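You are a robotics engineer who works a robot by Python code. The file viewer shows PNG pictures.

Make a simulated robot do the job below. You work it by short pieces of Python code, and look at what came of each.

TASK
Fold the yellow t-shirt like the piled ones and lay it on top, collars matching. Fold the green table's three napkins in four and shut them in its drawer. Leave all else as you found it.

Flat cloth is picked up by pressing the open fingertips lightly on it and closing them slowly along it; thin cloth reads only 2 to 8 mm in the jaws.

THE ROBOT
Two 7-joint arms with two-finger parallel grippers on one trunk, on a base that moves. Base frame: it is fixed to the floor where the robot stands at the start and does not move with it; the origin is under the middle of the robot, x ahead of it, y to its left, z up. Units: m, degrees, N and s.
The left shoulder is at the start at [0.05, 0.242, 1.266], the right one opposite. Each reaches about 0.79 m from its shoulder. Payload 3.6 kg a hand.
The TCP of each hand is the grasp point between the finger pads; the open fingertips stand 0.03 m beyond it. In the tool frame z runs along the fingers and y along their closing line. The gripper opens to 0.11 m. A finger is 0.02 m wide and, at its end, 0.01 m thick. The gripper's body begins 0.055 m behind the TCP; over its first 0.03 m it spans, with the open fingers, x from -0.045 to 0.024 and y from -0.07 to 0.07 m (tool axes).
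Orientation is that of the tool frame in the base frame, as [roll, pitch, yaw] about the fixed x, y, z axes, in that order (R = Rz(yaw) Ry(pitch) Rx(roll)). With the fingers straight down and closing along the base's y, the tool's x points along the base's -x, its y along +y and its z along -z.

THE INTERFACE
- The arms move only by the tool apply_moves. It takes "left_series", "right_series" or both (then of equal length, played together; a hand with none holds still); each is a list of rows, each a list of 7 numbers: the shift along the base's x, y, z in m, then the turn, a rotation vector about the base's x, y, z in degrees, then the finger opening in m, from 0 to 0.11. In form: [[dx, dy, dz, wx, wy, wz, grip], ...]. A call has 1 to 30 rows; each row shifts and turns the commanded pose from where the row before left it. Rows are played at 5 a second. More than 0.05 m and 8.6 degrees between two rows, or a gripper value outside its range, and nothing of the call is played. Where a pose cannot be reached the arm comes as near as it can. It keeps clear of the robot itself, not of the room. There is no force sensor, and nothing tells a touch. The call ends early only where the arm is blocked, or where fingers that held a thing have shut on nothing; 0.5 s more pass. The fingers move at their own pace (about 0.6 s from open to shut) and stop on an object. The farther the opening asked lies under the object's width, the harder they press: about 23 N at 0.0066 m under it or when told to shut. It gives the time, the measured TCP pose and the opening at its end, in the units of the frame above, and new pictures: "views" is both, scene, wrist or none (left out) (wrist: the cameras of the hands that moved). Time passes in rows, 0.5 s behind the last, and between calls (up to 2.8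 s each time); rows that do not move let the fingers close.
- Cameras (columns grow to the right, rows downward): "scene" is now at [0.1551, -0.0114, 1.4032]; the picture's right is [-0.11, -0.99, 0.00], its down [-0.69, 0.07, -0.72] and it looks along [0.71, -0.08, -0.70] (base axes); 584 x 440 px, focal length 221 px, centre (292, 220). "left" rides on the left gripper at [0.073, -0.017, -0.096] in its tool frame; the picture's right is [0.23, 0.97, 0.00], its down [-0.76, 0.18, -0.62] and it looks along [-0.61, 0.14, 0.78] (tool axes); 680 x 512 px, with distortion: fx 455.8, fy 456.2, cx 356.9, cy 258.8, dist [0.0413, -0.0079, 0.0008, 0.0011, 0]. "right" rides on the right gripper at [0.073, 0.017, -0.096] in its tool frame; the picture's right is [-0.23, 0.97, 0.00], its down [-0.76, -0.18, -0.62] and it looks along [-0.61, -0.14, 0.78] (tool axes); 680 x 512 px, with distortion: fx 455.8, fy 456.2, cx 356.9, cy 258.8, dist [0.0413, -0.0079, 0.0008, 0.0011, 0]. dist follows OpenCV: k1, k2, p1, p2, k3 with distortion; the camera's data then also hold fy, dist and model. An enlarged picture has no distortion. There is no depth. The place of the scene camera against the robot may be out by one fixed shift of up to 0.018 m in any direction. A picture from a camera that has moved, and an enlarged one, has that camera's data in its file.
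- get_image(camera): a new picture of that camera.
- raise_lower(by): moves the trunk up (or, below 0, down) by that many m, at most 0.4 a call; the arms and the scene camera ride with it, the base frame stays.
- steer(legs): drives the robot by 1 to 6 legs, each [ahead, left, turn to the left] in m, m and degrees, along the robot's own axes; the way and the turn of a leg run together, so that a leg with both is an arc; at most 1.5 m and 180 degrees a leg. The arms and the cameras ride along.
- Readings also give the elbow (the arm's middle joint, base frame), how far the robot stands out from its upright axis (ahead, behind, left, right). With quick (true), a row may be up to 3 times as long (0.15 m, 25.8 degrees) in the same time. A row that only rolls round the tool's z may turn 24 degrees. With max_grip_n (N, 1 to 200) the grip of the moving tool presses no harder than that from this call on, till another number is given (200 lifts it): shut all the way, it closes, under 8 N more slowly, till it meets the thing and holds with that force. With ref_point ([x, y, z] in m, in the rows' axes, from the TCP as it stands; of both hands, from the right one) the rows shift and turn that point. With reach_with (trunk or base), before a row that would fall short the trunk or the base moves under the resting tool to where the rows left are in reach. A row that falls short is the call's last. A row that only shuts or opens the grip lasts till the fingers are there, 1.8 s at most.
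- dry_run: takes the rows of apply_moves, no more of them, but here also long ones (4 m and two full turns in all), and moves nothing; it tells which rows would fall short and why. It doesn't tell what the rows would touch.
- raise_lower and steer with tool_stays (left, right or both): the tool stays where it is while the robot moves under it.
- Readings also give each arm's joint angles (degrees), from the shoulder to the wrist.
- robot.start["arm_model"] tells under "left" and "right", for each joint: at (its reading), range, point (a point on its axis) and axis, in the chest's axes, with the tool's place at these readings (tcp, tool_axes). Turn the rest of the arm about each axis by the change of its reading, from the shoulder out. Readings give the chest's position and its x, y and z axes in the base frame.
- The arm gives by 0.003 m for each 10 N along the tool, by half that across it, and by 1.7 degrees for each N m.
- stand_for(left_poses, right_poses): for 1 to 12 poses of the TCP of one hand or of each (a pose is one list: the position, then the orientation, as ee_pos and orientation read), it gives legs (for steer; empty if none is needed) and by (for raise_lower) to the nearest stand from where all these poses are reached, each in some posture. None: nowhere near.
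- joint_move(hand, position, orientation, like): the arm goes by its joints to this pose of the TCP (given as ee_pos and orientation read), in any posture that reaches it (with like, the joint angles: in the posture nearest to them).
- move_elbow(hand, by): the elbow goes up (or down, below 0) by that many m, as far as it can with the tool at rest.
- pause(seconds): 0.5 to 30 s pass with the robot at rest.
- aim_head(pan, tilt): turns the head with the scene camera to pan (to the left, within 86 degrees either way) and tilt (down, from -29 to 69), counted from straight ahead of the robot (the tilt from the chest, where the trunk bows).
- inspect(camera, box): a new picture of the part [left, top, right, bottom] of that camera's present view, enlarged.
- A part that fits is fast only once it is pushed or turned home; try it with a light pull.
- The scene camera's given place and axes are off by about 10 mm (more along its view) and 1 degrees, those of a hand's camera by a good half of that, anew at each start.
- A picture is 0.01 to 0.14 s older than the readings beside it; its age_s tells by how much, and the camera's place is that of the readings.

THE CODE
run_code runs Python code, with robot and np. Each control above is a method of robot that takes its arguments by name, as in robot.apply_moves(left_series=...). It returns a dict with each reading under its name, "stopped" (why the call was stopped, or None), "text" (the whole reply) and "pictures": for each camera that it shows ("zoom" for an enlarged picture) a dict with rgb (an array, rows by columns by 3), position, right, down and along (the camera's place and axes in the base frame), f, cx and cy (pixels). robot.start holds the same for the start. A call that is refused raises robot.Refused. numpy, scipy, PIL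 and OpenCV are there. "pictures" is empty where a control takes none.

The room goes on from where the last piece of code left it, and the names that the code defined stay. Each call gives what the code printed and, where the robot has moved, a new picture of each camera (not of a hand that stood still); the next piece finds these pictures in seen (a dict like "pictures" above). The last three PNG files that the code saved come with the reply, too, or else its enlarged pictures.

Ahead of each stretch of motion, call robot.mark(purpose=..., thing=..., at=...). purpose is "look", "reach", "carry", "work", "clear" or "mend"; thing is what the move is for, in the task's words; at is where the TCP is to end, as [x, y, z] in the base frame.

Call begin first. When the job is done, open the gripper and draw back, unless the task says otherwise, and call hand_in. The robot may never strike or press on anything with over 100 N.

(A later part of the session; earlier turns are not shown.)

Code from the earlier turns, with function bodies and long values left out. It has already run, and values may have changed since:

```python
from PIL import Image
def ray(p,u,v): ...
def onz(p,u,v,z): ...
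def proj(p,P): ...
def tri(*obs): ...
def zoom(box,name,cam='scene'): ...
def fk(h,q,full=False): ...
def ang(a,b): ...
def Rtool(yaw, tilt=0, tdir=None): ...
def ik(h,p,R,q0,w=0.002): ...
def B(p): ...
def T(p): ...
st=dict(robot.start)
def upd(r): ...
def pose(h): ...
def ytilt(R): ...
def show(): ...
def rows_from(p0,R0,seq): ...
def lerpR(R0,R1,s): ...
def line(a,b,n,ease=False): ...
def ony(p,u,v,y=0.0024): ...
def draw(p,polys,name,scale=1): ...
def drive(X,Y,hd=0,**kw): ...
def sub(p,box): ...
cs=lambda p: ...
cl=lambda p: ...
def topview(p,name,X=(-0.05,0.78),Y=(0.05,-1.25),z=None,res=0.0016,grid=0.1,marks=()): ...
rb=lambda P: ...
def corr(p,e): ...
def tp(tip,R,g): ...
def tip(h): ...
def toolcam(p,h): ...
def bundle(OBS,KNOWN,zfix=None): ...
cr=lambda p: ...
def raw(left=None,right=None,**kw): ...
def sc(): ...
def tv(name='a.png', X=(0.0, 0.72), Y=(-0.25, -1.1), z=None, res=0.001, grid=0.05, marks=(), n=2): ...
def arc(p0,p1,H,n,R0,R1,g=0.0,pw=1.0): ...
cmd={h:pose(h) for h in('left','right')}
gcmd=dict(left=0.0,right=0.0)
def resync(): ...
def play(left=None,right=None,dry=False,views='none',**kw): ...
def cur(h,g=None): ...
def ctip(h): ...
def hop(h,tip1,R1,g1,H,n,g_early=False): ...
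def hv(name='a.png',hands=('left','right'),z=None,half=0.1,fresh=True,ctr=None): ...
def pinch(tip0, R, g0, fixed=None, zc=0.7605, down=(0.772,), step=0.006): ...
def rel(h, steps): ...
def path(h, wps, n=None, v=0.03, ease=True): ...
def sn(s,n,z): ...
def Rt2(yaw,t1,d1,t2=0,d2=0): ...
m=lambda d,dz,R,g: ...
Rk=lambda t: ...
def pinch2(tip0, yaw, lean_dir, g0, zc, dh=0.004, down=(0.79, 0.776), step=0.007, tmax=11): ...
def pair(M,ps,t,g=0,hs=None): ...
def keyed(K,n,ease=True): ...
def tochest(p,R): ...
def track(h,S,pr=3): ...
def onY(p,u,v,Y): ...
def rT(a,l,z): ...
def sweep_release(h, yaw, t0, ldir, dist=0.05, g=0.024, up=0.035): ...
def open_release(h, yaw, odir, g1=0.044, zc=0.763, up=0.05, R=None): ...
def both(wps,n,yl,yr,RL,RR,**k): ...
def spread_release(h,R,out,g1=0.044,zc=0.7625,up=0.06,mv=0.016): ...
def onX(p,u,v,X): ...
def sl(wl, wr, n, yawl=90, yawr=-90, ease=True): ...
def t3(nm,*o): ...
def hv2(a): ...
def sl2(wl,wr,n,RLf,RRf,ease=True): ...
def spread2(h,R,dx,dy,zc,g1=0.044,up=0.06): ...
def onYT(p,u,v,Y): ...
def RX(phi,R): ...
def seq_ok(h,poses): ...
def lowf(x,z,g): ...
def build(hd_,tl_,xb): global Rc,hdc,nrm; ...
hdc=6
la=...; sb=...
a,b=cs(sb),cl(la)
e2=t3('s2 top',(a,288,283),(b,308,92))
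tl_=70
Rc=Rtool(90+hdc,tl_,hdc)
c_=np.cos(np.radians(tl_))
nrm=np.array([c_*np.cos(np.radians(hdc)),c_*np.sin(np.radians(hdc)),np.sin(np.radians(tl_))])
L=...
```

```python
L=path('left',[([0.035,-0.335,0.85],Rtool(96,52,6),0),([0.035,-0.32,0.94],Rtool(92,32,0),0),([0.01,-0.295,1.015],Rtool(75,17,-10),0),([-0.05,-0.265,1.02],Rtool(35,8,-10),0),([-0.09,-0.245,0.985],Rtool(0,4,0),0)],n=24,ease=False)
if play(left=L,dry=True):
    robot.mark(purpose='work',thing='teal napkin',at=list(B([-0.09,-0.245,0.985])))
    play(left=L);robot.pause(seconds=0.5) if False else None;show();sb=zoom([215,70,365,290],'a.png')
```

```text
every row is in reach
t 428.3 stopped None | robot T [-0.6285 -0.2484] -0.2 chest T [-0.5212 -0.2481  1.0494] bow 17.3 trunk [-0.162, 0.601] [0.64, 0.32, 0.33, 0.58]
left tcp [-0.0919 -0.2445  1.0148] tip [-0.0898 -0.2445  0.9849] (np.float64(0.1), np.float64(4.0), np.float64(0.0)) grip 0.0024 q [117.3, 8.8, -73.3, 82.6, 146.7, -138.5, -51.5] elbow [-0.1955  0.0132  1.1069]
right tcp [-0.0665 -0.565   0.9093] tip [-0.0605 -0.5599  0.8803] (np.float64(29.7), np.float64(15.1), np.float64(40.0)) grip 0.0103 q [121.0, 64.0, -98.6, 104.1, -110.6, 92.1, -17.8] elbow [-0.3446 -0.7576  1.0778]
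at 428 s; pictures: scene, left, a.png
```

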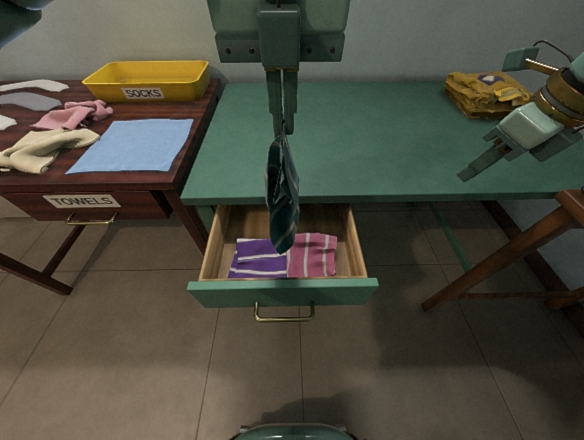

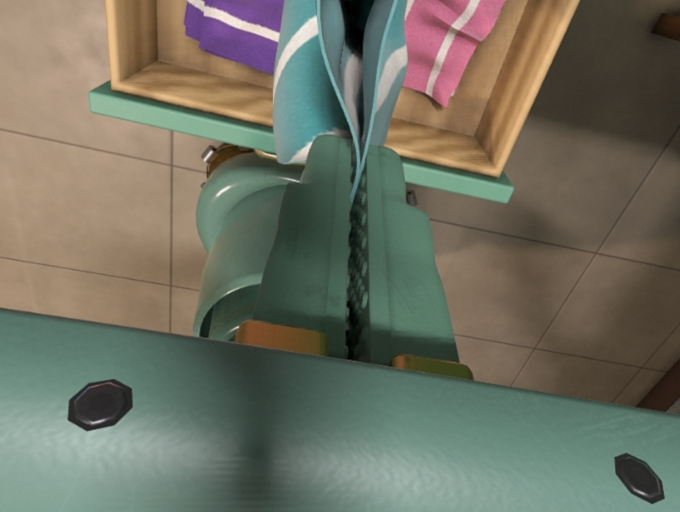

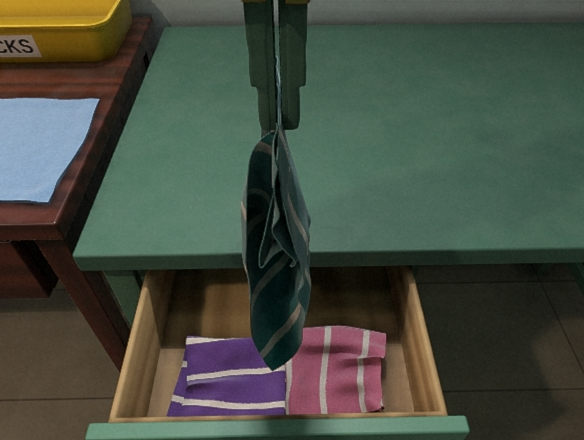

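```python
sb=zoom([245,125,320,200],'a.png');sc=zoom([245,190,320,265],'b.png');lz=zoom([230,0,470,220],'c.png','left')
```

```text
at 429 s; pictures: a.png, b.png, c.png
```

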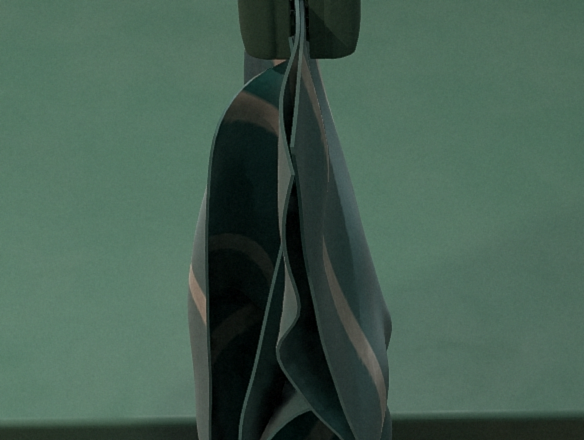

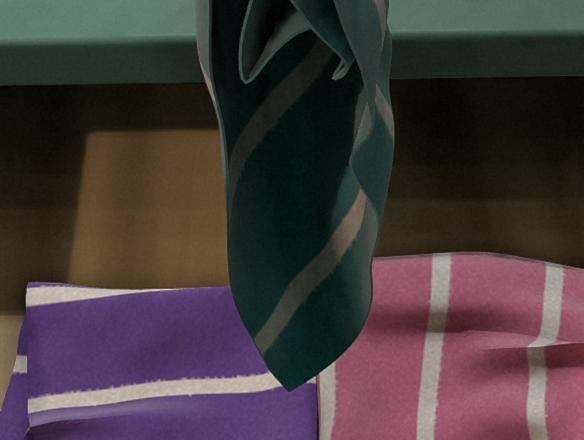

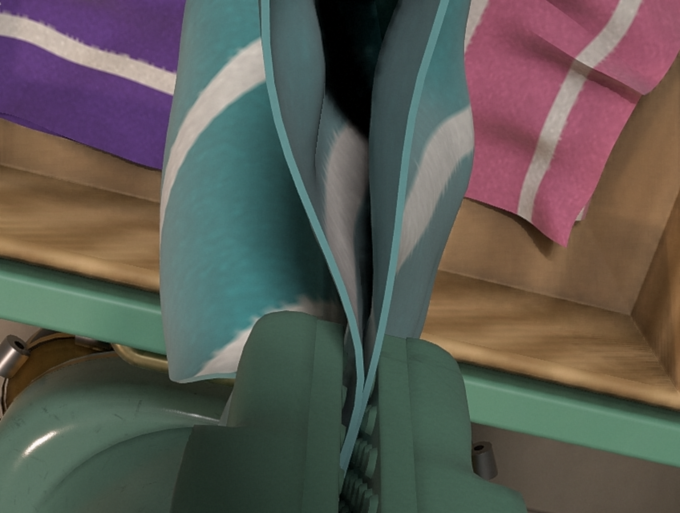

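```python
yk=-0.22;hdc=0;tl_=70;Rc=Rtool(90,tl_,0);c_=np.cos(np.radians(tl_));nrm=np.array([c_,0,np.sin(np.radians(tl_))])
L=path('left',[([-0.04,-0.235,1.018],Rtool(32,12,0),0),([0.06,-0.225,1.02],Rtool(70,28,0),0),([0.135,yk,0.99],Rtool(88,42,0),0),([0.135,yk,0.91],Rtool(90,52,0),0),([0.085,yk,0.835],Rtool(90,62,0),0),([0.03,yk,0.787],Rc,0),(lowf(0.014,0.776,0.004),Rc,0)],n=28,ease=False)
if play(left=L,dry=True):
    robot.mark(purpose='mend',thing='teal napkin',at=list(B([0.014,yk,0.778])))
    play(left=L);show();zoom([200,0,500,300],'a.png','left');zoom([220,120,340,225],'b.png')
```

```text
every row is in reach
t 434.9 stopped None | robot T [-0.6285 -0.2484] -0.2 chest T [-0.5208 -0.2482  1.0482] bow 17.4 trunk [-0.162, 0.601] [0.65, 0.32, 0.37, 0.58]
left tcp [-0.014  -0.2198  0.7884] tip [ 0.0141 -0.2199  0.7781] (np.float64(89.8), np.float64(69.9), np.float64(-0.0)) grip 0.0022 q [84.6, 17.9, -99.9, 103.0, 26.8, -103.7, 42.3] elbow [-0.2217  0.0617  0.9199]
right tcp [-0.0665 -0.565   0.9093] tip [-0.0605 -0.56    0.8803] (np.float64(29.7), np.float64(15.1), np.float64(40.0)) grip 0.0103 q [121.2, 64.0, -98.5, 104.2, -110.6, 92.3, -17.9] elbow [-0.3449 -0.7587  1.078 ]
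at 435 s; pictures: scene, left, a.png, b.png
```

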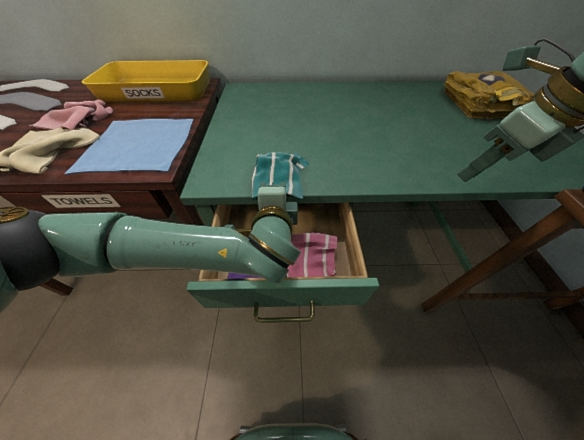

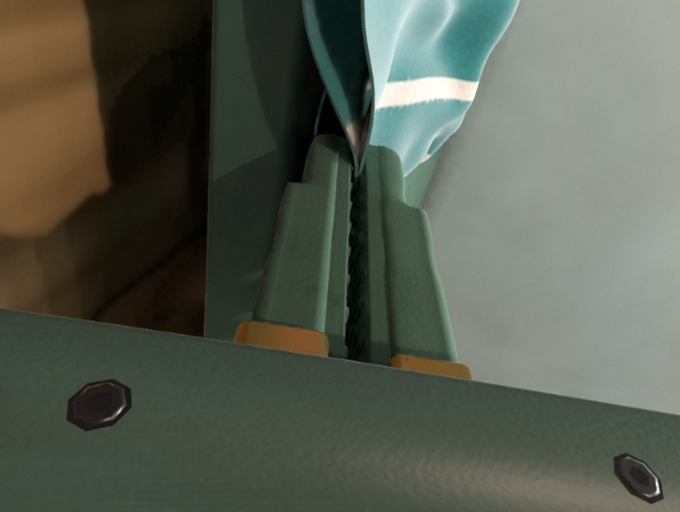

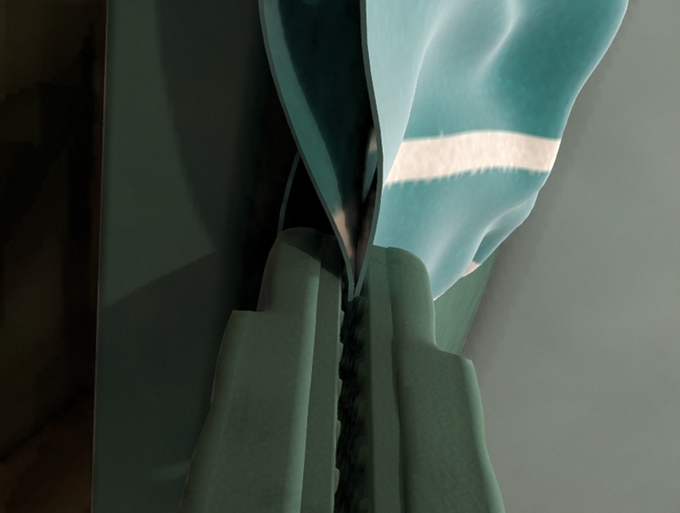

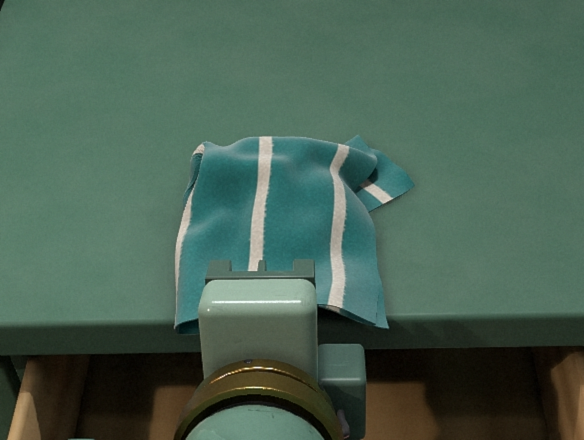

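```python
L=[tp(lowf(0.014,0.776,0.012),Rc,0.012),tp(lowf(0.014,0.776,0.02),Rc,0.02),tp(lowf(0.010,0.776,0.02),Rc,0.02),tp(lowf(0.0065,0.776,0.02),Rc,0.02)]
play(left=L);zoom([230,20,450,240],'a.png','left');zoom([235,135,325,215],'b.png')
```

```text
at 436 s; pictures: scene, left, a.png, b.png
```

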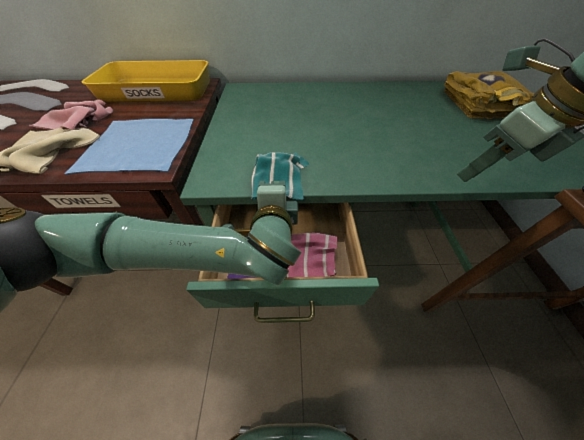

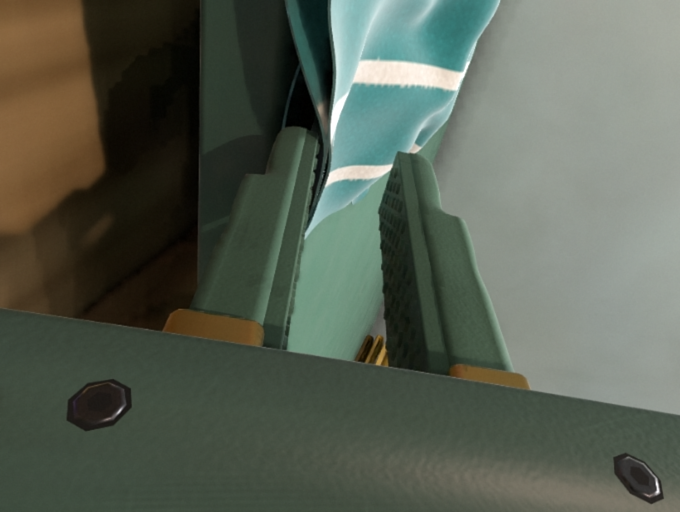

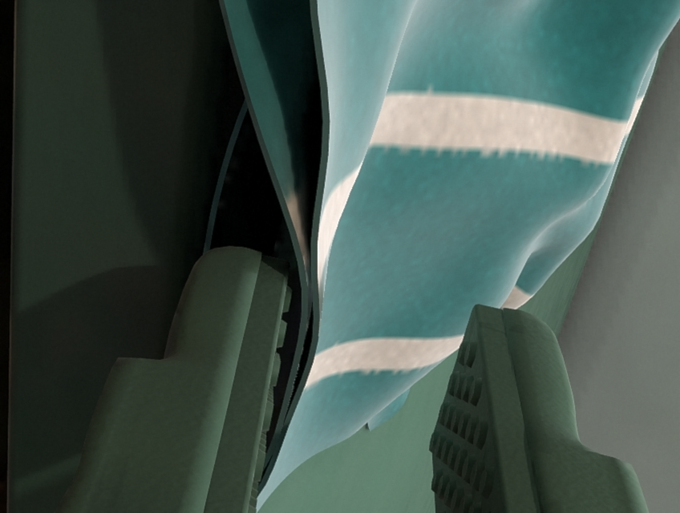

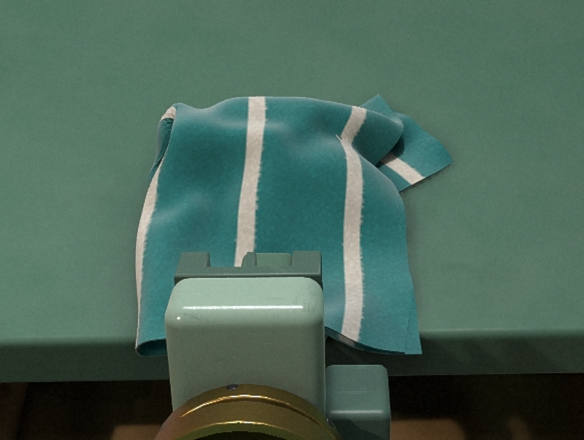

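```python
ims=[robot.inspect(camera='left',box=[255,50,375,200])['pictures']['zoom']['rgb'].astype(float) for _ in range(6)]
m=np.mean(ims,0)/255
Image.fromarray((np.clip(m*3.0,0,1)**0.55*255).astype(np.uint8)).save('a.png')
```

```text
at 436 s; pictures: a.png
```

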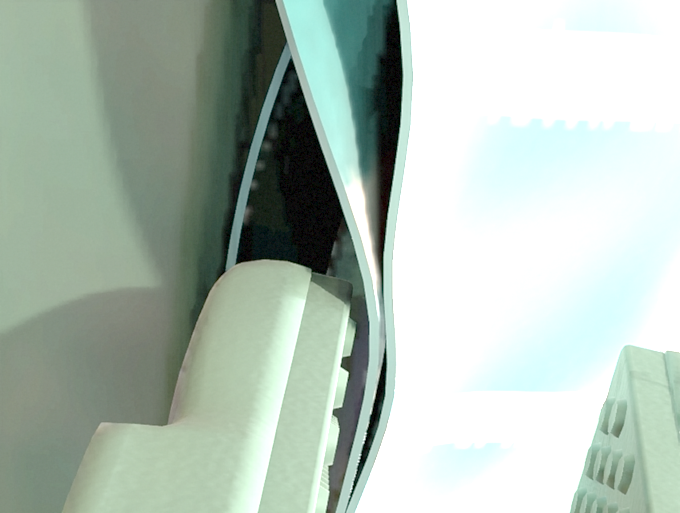

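```python
L=[tp(lowf(0.007,0.780,0.02),Rc,0.02),tp(lowf(0.012,0.783,0.02),Rc,0.02),tp(lowf(0.0135,0.7835,0.013),Rc,0.012),tp(lowf(0.0135,0.7835,0.004),Rc,0),tp(lowf(0.0135,0.7835,0.004),Rc,0)]
play(left=L);print(st['left_grip_width']);zoom([230,20,450,240],'b.png','left')
if st['left_grip_width']>0.0012:
    L=path('left',[([0.03,yk,0.825],Rtool(90,60,0),0),([0.045,yk,0.86],Rtool(90,50,0),0)],n=5)
    play(left=L);zoom([215,100,335,215],'a.png')
```

```text
0.0022
at 439 s; pictures: scene, left, b.png, a.png
```

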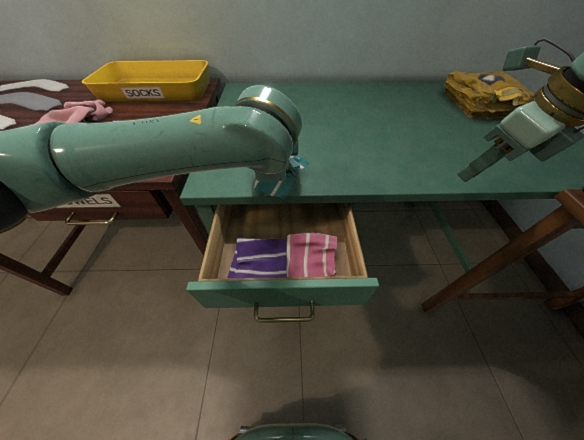

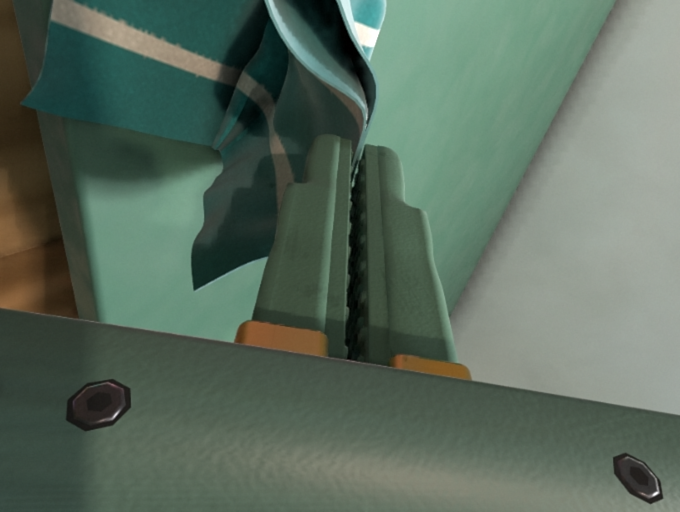

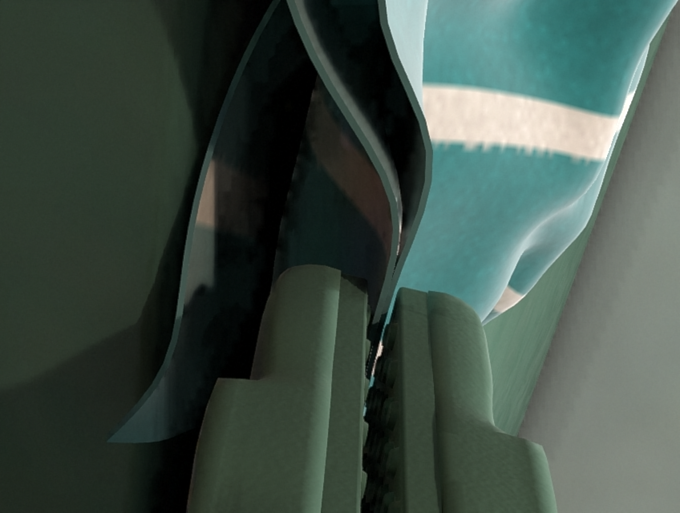

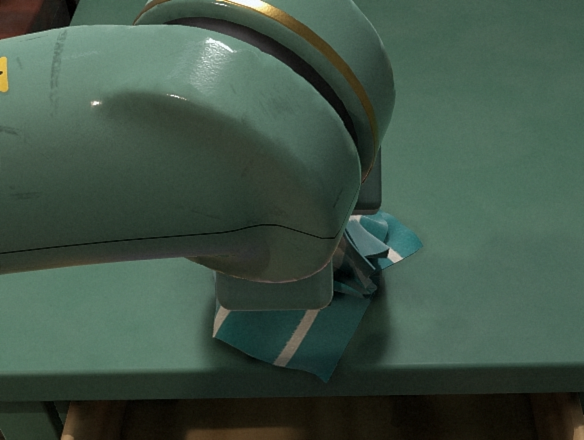

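```python
robot.mark(purpose='work',thing='teal napkin',at=list(B([-0.09,-0.22,0.67])))
L=path('left',[([0.055,yk,0.94],Rtool(88,34,0),0),([0.035,yk,1.04],Rtool(72,17,0),0)],n=9)
if play(left=L,dry=True):
    play(left=L);show();sb=zoom([190,40,370,220],'a.png')
```

```text
every row is in reach
t 441.2 stopped None | robot T [-0.6285 -0.2484] -0.2 chest T [-0.5208 -0.2481  1.0481] bow 17.4 trunk [-0.162, 0.601] [0.7, 0.32, 0.31, 0.58]
left tcp [ 0.0259 -0.2199  1.0693] tip [ 0.0349 -0.2199  1.0407] (np.float64(72.8), np.float64(17.4), np.float64(0.0)) grip 0.0022 q [122.6, 3.3, -72.1, 56.4, 125.2, -130.2, -9.3] elbow [-0.2018 -0.0174  1.1339]
right tcp [-0.0665 -0.5649  0.9091] tip [-0.0605 -0.5598  0.8801] (np.float64(29.7), np.float64(15.1), np.float64(40.0)) grip 0.0103 q [121.2, 64.0, -98.5, 104.2, -110.6, 92.3, -17.9] elbow [-0.3448 -0.7578  1.0772]
at 441 s; pictures: scene, left, a.png
```

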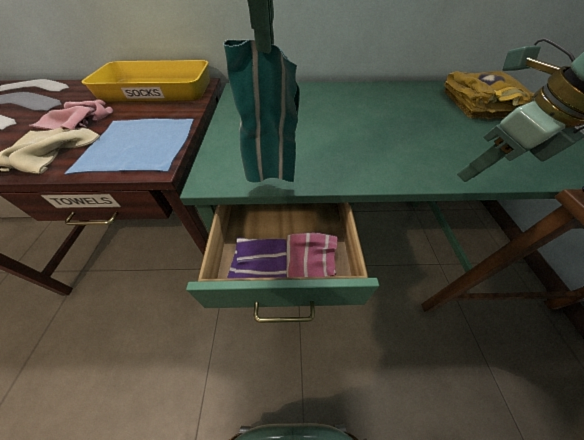

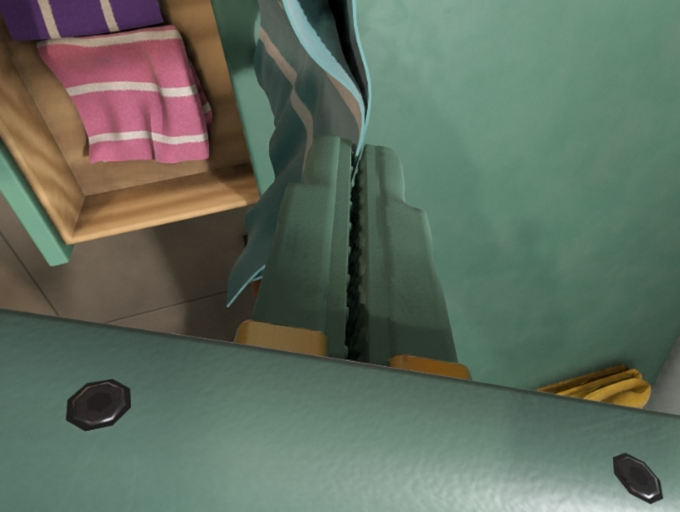

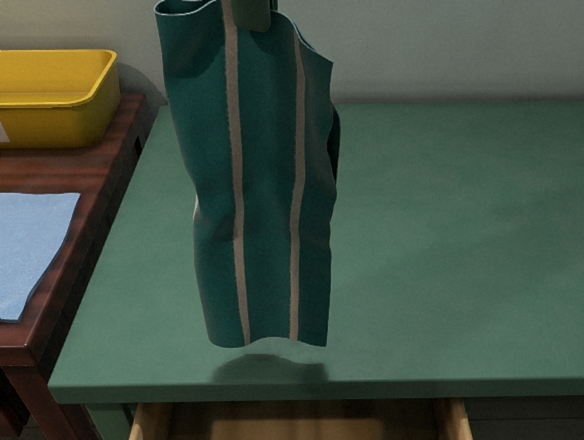

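```python
L=path('left',[([-0.04,-0.232,1.035],Rtool(36,9,0),0),([-0.09,-0.243,0.995],Rtool(0,4,0),0),([-0.09,-0.245,0.94],Rtool(0,4,0),0)],n=15,ease=False)
if play(left=L,dry=True):
    play(left=L);show();sb=zoom([235,140,335,240],'a.png');sc=zoom([235,205,335,290],'b.png')
```

```text
every row is in reach
t 446.0 stopped None | robot T [-0.6285 -0.2484] -0.2 chest T [-0.521  -0.2483  1.0485] bow 17.3 trunk [-0.162, 0.601] [0.64, 0.32, 0.33, 0.58]
left tcp [-0.0922 -0.2456  0.9701] tip [-0.0902 -0.2456  0.9402] (np.float64(0.0), np.float64(3.9), np.float64(-0.0)) grip 0.0022 q [111.6, 9.7, -73.9, 86.6, 139.7, -134.8, -52.7] elbow [-0.1913  0.0181  1.075 ]
right tcp [-0.0665 -0.565   0.9092] tip [-0.0605 -0.5599  0.8802] (np.float64(29.7), np.float64(15.1), np.float64(40.0)) grip 0.0103 q [121.2, 64.0, -98.5, 104.2, -110.6, 92.3, -17.8] elbow [-0.3444 -0.7577  1.0781]
at 446 s; pictures: scene, left, a.png, b.png
```

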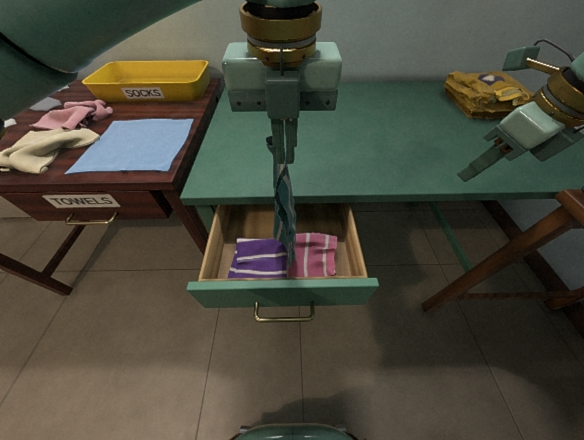

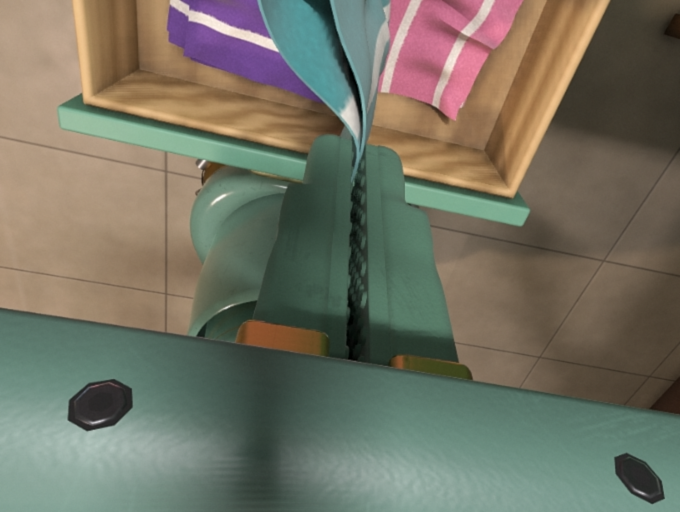

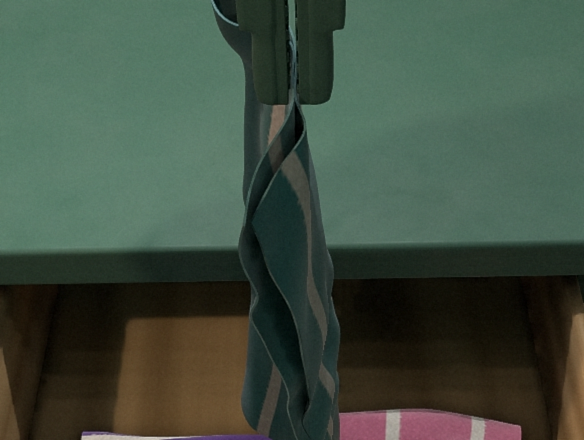

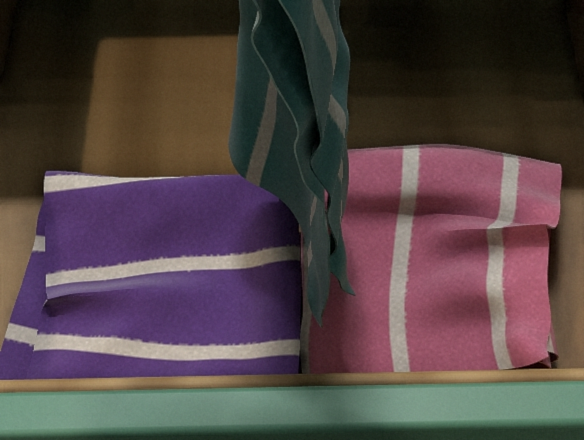

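```python
Rs=Rtool(0,5,0);x=-0.092
L=path('left',[([x,-0.268,0.917],Rs,0),([x,-0.262,0.897],Rs,0),([x,-0.228,0.872],Rs,0),([x,-0.165,0.83],Rs,0),([x,-0.112,0.79],Rs,0),([x,-0.098,0.773],Rs,0)],n=16)
if play(left=L,dry=True):
    play(left=L);show();sb=zoom([205,195,325,290],'a.png');tv('b.png',X=(-0.2,0.02),Y=(-0.05,-0.42),z=0.65,res=0.0007)
```

```text
every row is in reach
t 450.6 stopped None | robot T [-0.6285 -0.2484] -0.2 chest T [-0.5208 -0.2481  1.0481] bow 17.4 trunk [-0.162, 0.601] [0.64, 0.32, 0.47, 0.58]
left tcp [-0.0952 -0.0983  0.8031] tip [-0.0926 -0.0983  0.7732] (np.float64(0.2), np.float64(4.9), np.float64(0.0)) grip 0.0022 q [80.9, 34.5, -65.6, 107.3, 112.4, -127.7, -69.3] elbow [-0.2521  0.1475  0.9321]
right tcp [-0.0666 -0.5649  0.9091] tip [-0.0606 -0.5599  0.8801] (np.float64(29.7), np.float64(15.1), np.float64(40.0)) grip 0.0103 q [121.2, 64.0, -98.5, 104.2, -110.6, 92.3, -17.9] elbow [-0.345  -0.7586  1.077 ]
at 451 s; pictures: scene, left, a.png, b.png
```

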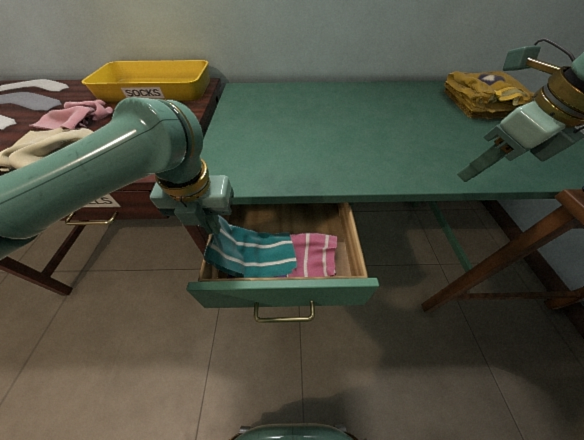

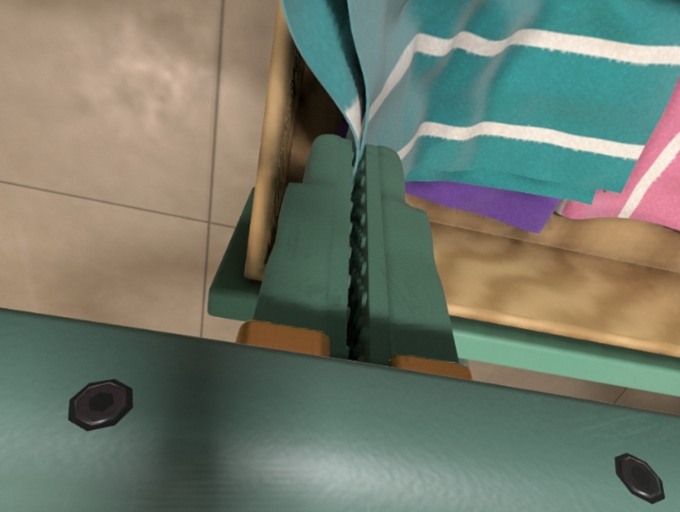

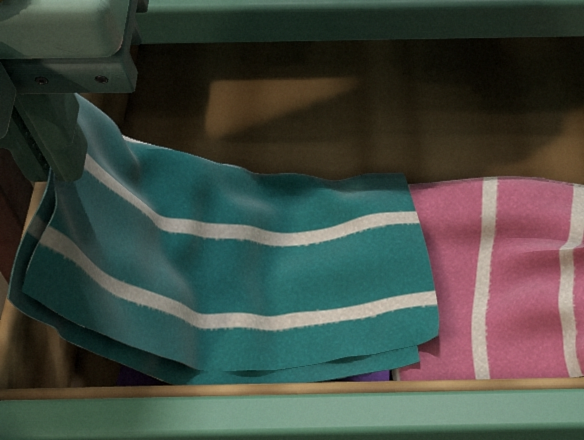

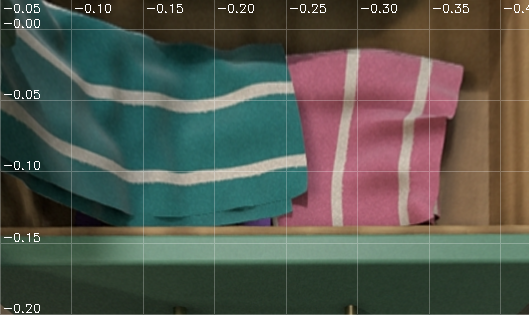

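```python
la=robot.get_image(camera='left')['pictures']['left'];a,b=cs(sb),cl(la)
t3('near corner in',(a,438,342),(b,622,192));t3('near corner out',(a,420,362),(b,592,205));s1=t3('s1 end',(a,437,298),(b,642,152))
print('s2',T(onz(a,418,217,s1[2])).round(4),'fold corner',T(onz(a,406,176,s1[2])).round(4))
Rf=Rtool(0,7,0);x2=-0.089
L=path('left',[([-0.091,-0.108,0.758],RX(3,Rs),0),([-0.09,-0.16,0.745],RX(10,Rf),0),([x2,-0.21,0.718],RX(17,Rf),0),([x2,-0.248,0.685],RX(24,Rf),0)],n=11)
ok=play(left=L,dry=True)
```

```text
near corner in [-0.1188 -0.2645  0.653 ] [0.0002, 0.0002]
near corner out [-0.13   -0.2542  0.6518] [0.001, 0.001]
s1 end [-0.0944 -0.2638  0.6521] [0.0012, 0.0012]
s2 [-0.0426 -0.2554  0.6521] fold corner [-0.0145 -0.2489  0.6521]
every row is in reach
at 451 s; pictures: scene
```

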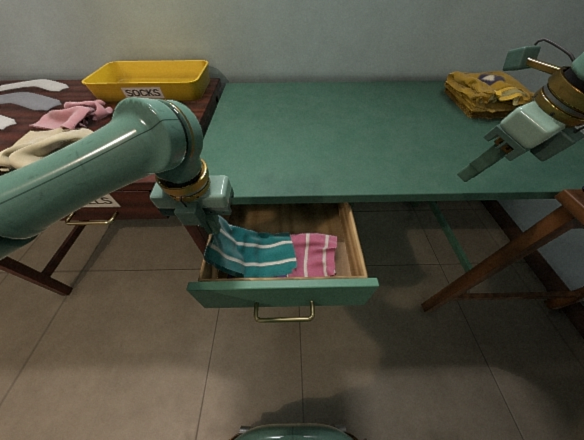

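```python
Rf=Rtool(0,13,0);x2=-0.069
L=path('left',[([-0.088,-0.108,0.758],RX(3,Rtool(0,7,0)),0),([-0.08,-0.16,0.745],RX(10,Rtool(0,10,0)),0),([-0.073,-0.212,0.716],RX(16,Rf),0),([x2,-0.251,0.680],RX(22,Rf),0)],n=11)
if play(left=L,dry=True):
    play(left=L);show();sb=zoom([215,205,335,295],'a.png');zoom([0,0,420,330],'b.png','left')
```

```text
every row is in reach
t 453.2 stopped None | robot T [-0.6285 -0.2484] -0.2 chest T [-0.5212 -0.2487  1.0494] bow 17.3 trunk [-0.162, 0.601] [0.64, 0.32, 0.3, 0.58]
left tcp [-0.076  -0.2625  0.7071] tip [-0.0694 -0.2515  0.68  ] (np.float64(-4.8), np.float64(25.4), np.float64(59.0)) grip 0.0022 q [80.0, -5.3, -83.9, 68.5, 90.6, -131.7, -63.3] elbow [-0.227  -0.0647  0.9049]
right tcp [-0.0665 -0.5653  0.909 ] tip [-0.0605 -0.5602  0.88  ] (np.float64(29.7), np.float64(15.1), np.float64(40.0)) grip 0.0103 q [121.0, 64.0, -98.6, 104.1, -110.6, 92.1, -17.8] elbow [-0.3448 -0.7576  1.0781]
at 453 s; pictures: scene, left, a.png, b.png
```

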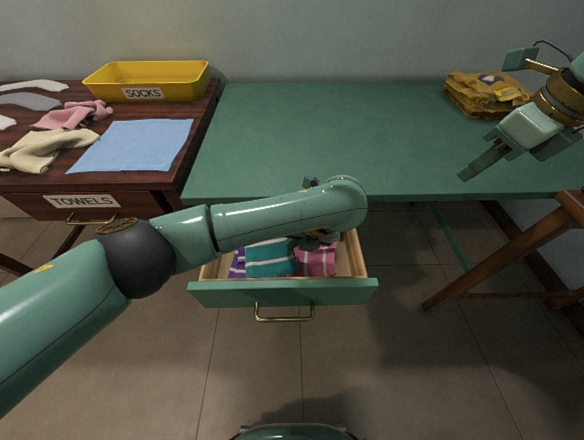

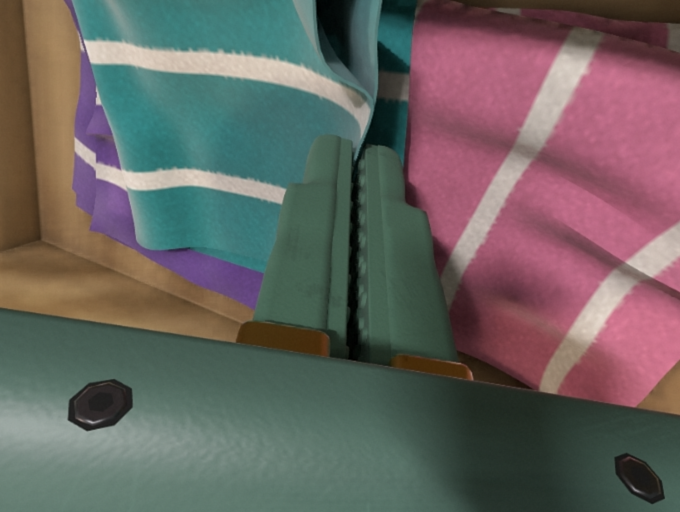

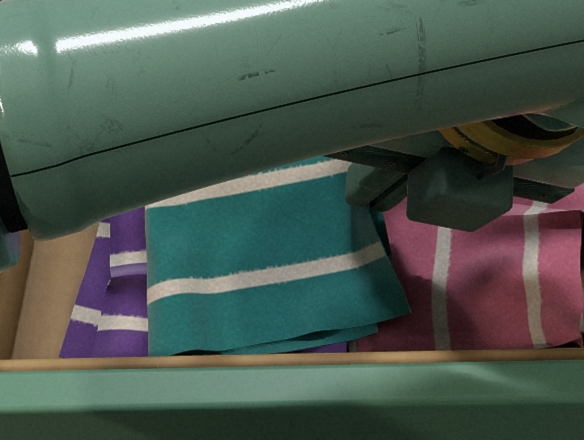

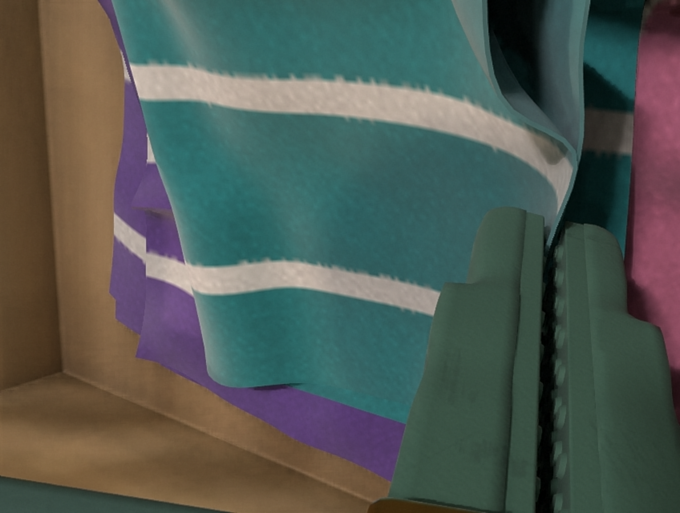

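```python
Rn=cmd['left'][1];t=np.array([x2,-0.252,0.672])
rel_=[tp(t,Rn,0),tp(t+[0,-0.001,0],Rn,0.012),tp(t+[-0.001,-0.005,0.004],Rn,0.016),tp(t+[-0.004,-0.012,0.016],Rn,0.016),tp(t+[-0.010,-0.016,0.04],RX(18,Rf),0.016)]
bak=(cmd['left'],gcmd['left']);cmd['left']=rel_[-1][:2];gcmd['left']=0.016
L=rel_+path('left',[([-0.095,-0.24,0.79],RX(8,Rtool(8,14,0)),0.014),([-0.15,-0.10,0.85],Rtool(35,17,0),0.012),([-0.19,-0.01,0.85],Rtool(60,20,0),0.012)],n=13)
cmd['left'],gcmd['left']=bak
if play(left=L,dry=True):
    robot.mark(purpose='clear',thing='teal napkin',at=list(B([-0.19,-0.01,0.85])))
    play(left=L);show();sb=zoom([215,205,365,300],'a.png');la=robot.get_image(camera='left')['pictures']['left']
```

```text
left hand would fall short: row 18 (row 18: joint 4 at its end (1 is at the shoulder); short by 0.008 m and 2.0 degrees; the last pose is in reach with the trunk moved by 0.05 m; with reach_with the robot looks for a place from which the rows are in reach)
at 453 s; pictures: scene
```

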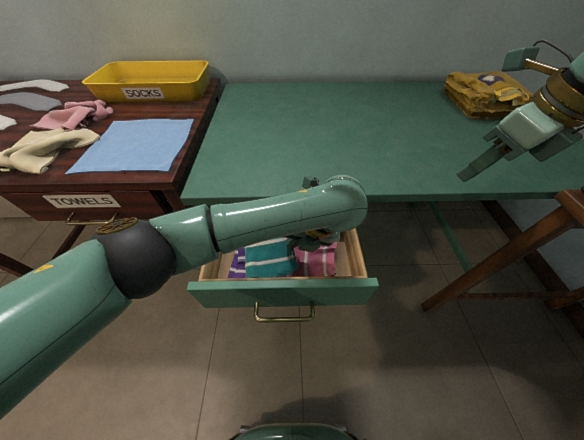

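```python
bak=(cmd['left'],gcmd['left']);cmd['left']=rel_[-1][:2];gcmd['left']=0.016
L=rel_+path('left',[([-0.095,-0.24,0.79],RX(8,Rtool(8,14,0)),0.014),([-0.145,-0.11,0.84],Rtool(35,14,0),0.012),([-0.18,-0.03,0.83],Rtool(60,14,0),0.012)],n=13)
cmd['left'],gcmd['left']=bak
if play(left=L,dry=True):
    robot.mark(purpose='clear',thing='teal napkin',at=list(B([-0.18,-0.03,0.83])))
    play(left=L);show();sb=zoom([215,205,365,300],'a.png');la=robot.get_image(camera='left')['pictures']['left']
```

```text
every row is in reach
t 457.2 stopped None | robot T [-0.6285 -0.2484] -0.2 chest T [-0.521  -0.2481  1.0485] bow 17.3 trunk [-0.162, 0.601] [0.64, 0.32, 0.56, 0.58]
left tcp [-0.188  -0.0301  0.8595] tip [-0.1808 -0.0303  0.8304] (np.float64(60.7), np.float64(13.8), np.float64(-1.0)) grip 0.0128 q [89.6, 58.0, -69.9, 138.3, 114.5, -119.6, -2.7] elbow [-0.3182  0.243   0.995 ]
right tcp [-0.0666 -0.5648  0.9092] tip [-0.0607 -0.5598  0.8802] (np.float64(29.7), np.float64(15.1), np.float64(40.0)) grip 0.0103 q [121.2, 64.0, -98.5, 104.2, -110.6, 92.3, -17.9] elbow [-0.3447 -0.7586  1.0779]
at 457 s; pictures: scene, left, a.png
```

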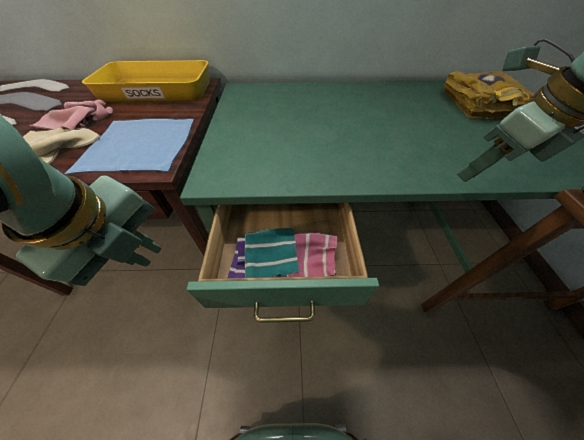

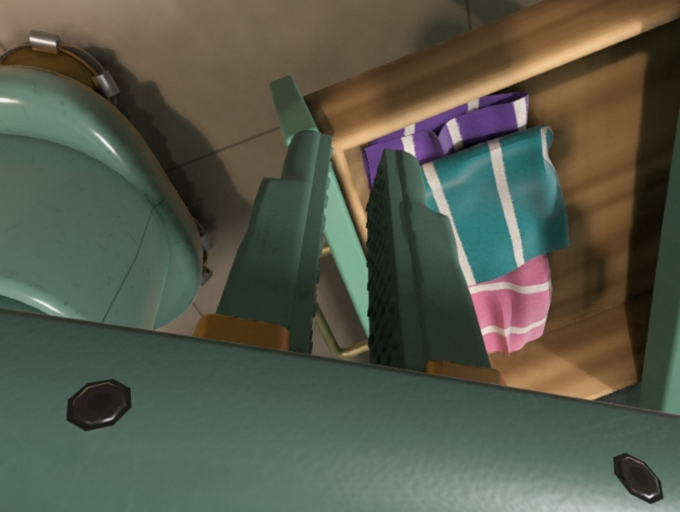

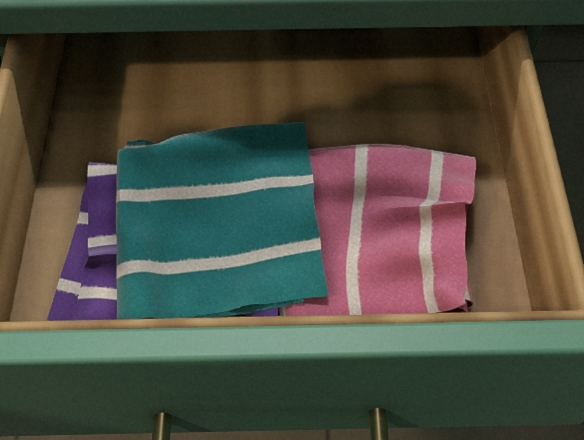

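```python
lz=zoom([380,70,620,370],'a.png','left');a,b=cs(sb),cl(la)
t3('teal far R',(a,304,122),(b,569,247));t3('teal far L',(a,120,148),(b,541,128));t3('teal s2 R',(a,314,180),(b,521,264));t3('teal s1 R',(a,321,243),(b,471,283));t3('teal s2 L',(a,118,196),(b,493,141));t3('teal s1 L',(a,117,271),(b,428,165))
t3('pink far corner',(a,475,158),(b,545,333))
zoom([275,222,350,285],'b.png')
```

```text
teal far R [-0.008  -0.258   0.6631] [0.0033, 0.0033]
teal far L [-0.0298 -0.1356  0.6662] [0.0036, 0.0036]
teal s2 R [-0.0493 -0.2637  0.6556] [0.0028, 0.0028]
teal s1 R [-0.0954 -0.2666  0.6532] [0.0036, 0.0036]
teal s2 L [-0.0616 -0.1363  0.6578] [0.0037, 0.0037]
teal s1 L [-0.1101 -0.1397  0.6497] [0.0031, 0.0031]
pink far corner [-0.0296 -0.3735  0.6509] [0.0019, 0.0019]
at 457 s; pictures: a.png, b.png
```

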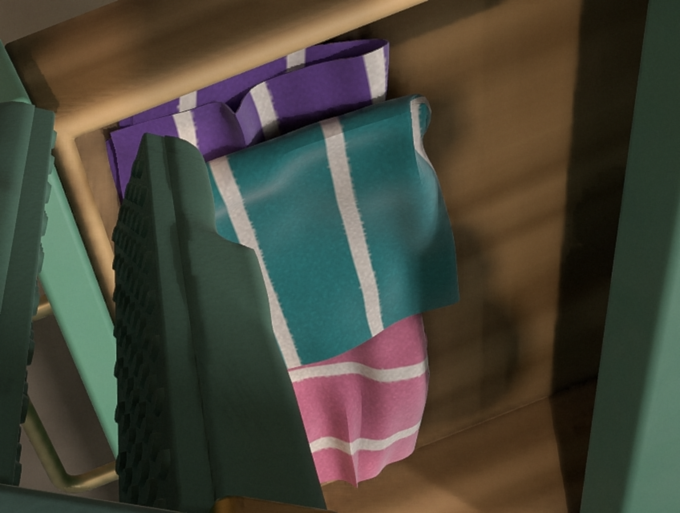

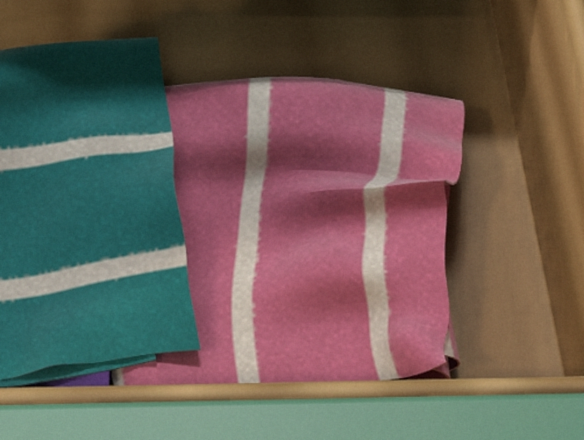

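```python
yp=-0.19;Ra=Rtool(90,30,0);Rz_=Rtool(90,50,0)
L1=path('left',[([-0.225,-0.10,0.785],Rtool(78,18,0),0.004),([-0.232,-0.165,0.72],Rtool(88,26,0),0),([-0.222,yp,0.688],Ra,0)],n=10)
bak=(cmd['left'],gcmd['left']);cmd['left']=L1[-1][:2];gcmd['left']=0
L2=path('left',[([-0.19,yp,0.686],Rtool(90,36,0),0),([-0.10,yp,0.686],Rz_,0),([0.0,yp,0.686],Rz_,0)],n=15)+[tp([0.007,yp,0.686],Rz_,0),tp([0.012,yp,0.686],Rz_,0)]
cmd['left'],gcmd['left']=bak
ok=play(left=L1+L2,dry=True)
```

```text
left hand would fall short: row 3, 4 (row 3: joint 4 at its end (1 is at the shoulder); short by 0.015 m and 3.0 degrees; another posture of the arm reaches the last pose; with reach_with the robot looks for a place from which the rows are in reach)
at 457 s; pictures: scene
```

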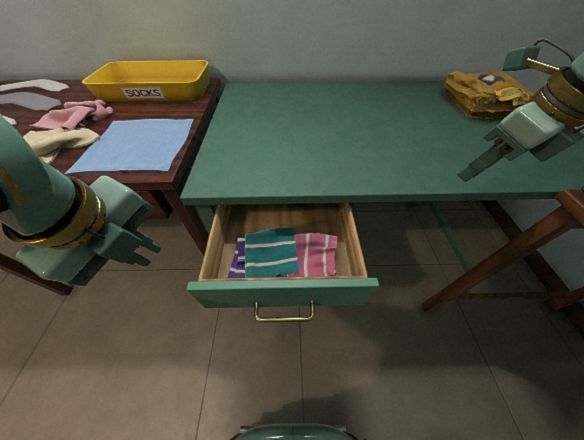

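```python
L1=path('left',[([-0.205,-0.10,0.785],Rtool(75,12,0),0.004),([-0.226,-0.16,0.73],Rtool(86,17,0),0),([-0.222,yp,0.688],Rtool(90,25,0),0)],n=9)
bak=(cmd['left'],gcmd['left']);cmd['left']=L1[-1][:2];gcmd['left']=0
L2=path('left',[([-0.19,yp,0.686],Rtool(90,33,0),0),([-0.10,yp,0.686],Rz_,0),([0.0,yp,0.686],Rz_,0)],n=16)+[tp([0.007,yp,0.686],Rz_,0),tp([0.012,yp,0.686],Rz_,0)]
cmd['left'],gcmd['left']=bak
if play(left=L1+L2,dry=True):
    robot.mark(purpose='work',thing='drawer',at=list(B([0.012,yp,0.686])))
    play(left=L1+L2);show();print(ctip('left'));zoom([170,180,400,290],'a.png')
```

```text
every row is in reach
t 463.0 stopped None | robot T [-0.6285 -0.2484] -0.2 chest T [-0.5213 -0.2482  1.0486] bow 17.3 trunk [-0.162, 0.601] [0.64, 0.32, 0.39, 0.58]
left tcp [-0.015  -0.1904  0.704 ] tip [ 0.0079 -0.1905  0.6845] (np.float64(90.1), np.float64(49.5), np.float64(-0.0)) grip 0.0 q [86.0, 20.3, -103.8, 96.3, 39.8, -86.6, 34.4] elbow [-0.2227  0.0743  0.9259]
right tcp [-0.0667 -0.5649  0.9091] tip [-0.0607 -0.5599  0.8801] (np.float64(29.7), np.float64(15.1), np.float64(40.0)) grip 0.0103 q [121.1, 64.0, -98.5, 104.1, -110.6, 92.2, -17.8] elbow [-0.3447 -0.7578  1.0781]
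[ 0.012 -0.19   0.686]
at 463 s; pictures: scene, left, a.png
```

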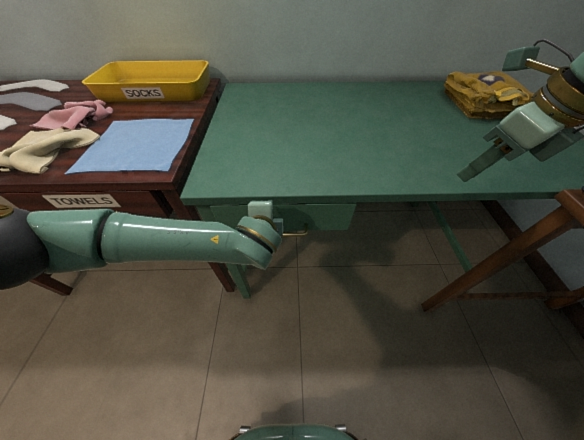

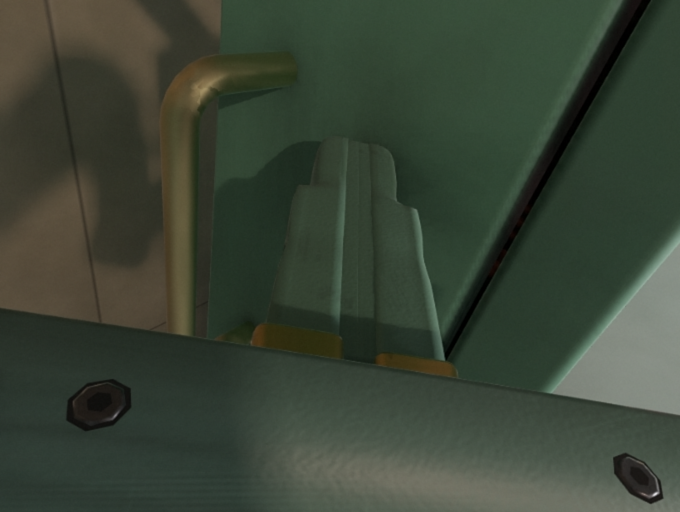

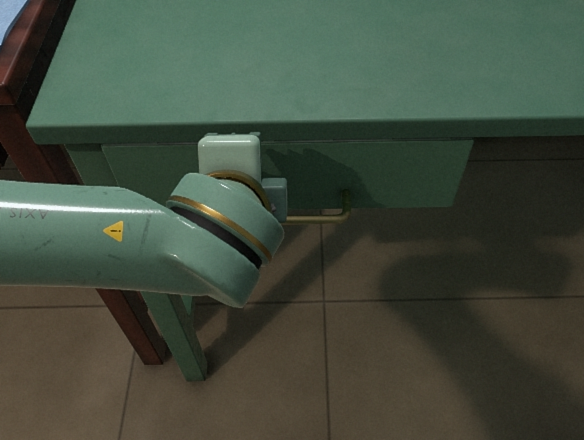

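```python
x0_=tip('left')[0]
play(left=[tp([0.0145,yp,0.686],Rz_,0),tp([0.017,yp,0.686],Rz_,0)]);print(x0_,tip('left').round(4))
```

```text
0.007856755418331493 [ 0.0092 -0.1903  0.6847]
at 464 s; pictures: scene
```

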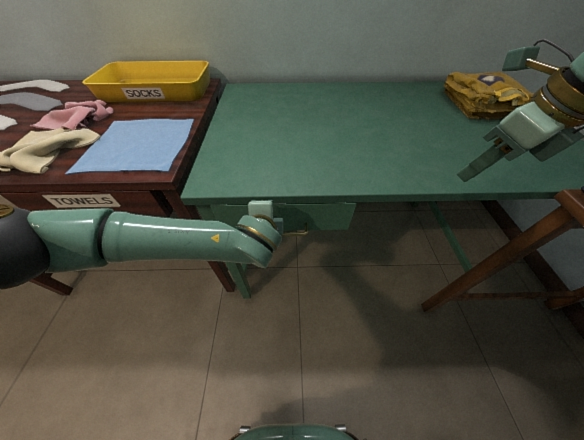

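```python
L=path('left',[([-0.03,yp,0.715],Rz_,0.005),([-0.09,-0.13,0.79],Rtool(85,32,0),0.05),([-0.14,-0.02,0.87],Rtool(70,15,0),0.1)],n=12)
Rr=path('right',[([-0.14,-0.55,0.88],Rtool(15,10,20),0.1)],n=12)
if play(left=L,right=Rr,dry=True):
    robot.mark(purpose='clear',thing='drawer',at=list(B([-0.14,-0.02,0.87])))
    play(left=L,right=Rr);show()
    hs3=zoom([200,185,380,260],'a.png');zoom([435,55,545,135],'b.png');zoom([0,50,230,230],'c.png')
```

```text
every row is in reach
t 466.4 stopped None | robot T [-0.6285 -0.2484] -0.2 chest T [-0.5215 -0.2481  1.0493] bow 17.3 trunk [-0.162, 0.601] [0.57, 0.32, 0.56, 0.59]
left tcp [-0.1482 -0.0201  0.8994] tip [-0.1405 -0.0203  0.8704] (np.float64(70.7), np.float64(14.8), np.float64(-2.0)) grip 0.1001 q [112.6, 58.7, -87.6, 129.9, 116.8, -107.3, -4.3] elbow [-0.3158  0.2445  1.062 ]
right tcp [-0.1455 -0.552   0.91  ] tip [-0.1405 -0.5503  0.8805] (np.float64(15.0), np.float64(10.1), np.float64(19.0)) grip 0.1003 q [125.6, 69.9, -100.3, 123.0, -118.0, 101.1, 6.3] elbow [-0.3754 -0.7737  1.0812]
at 466 s; pictures: scene, right, left, a.png, b.png, c.png
```

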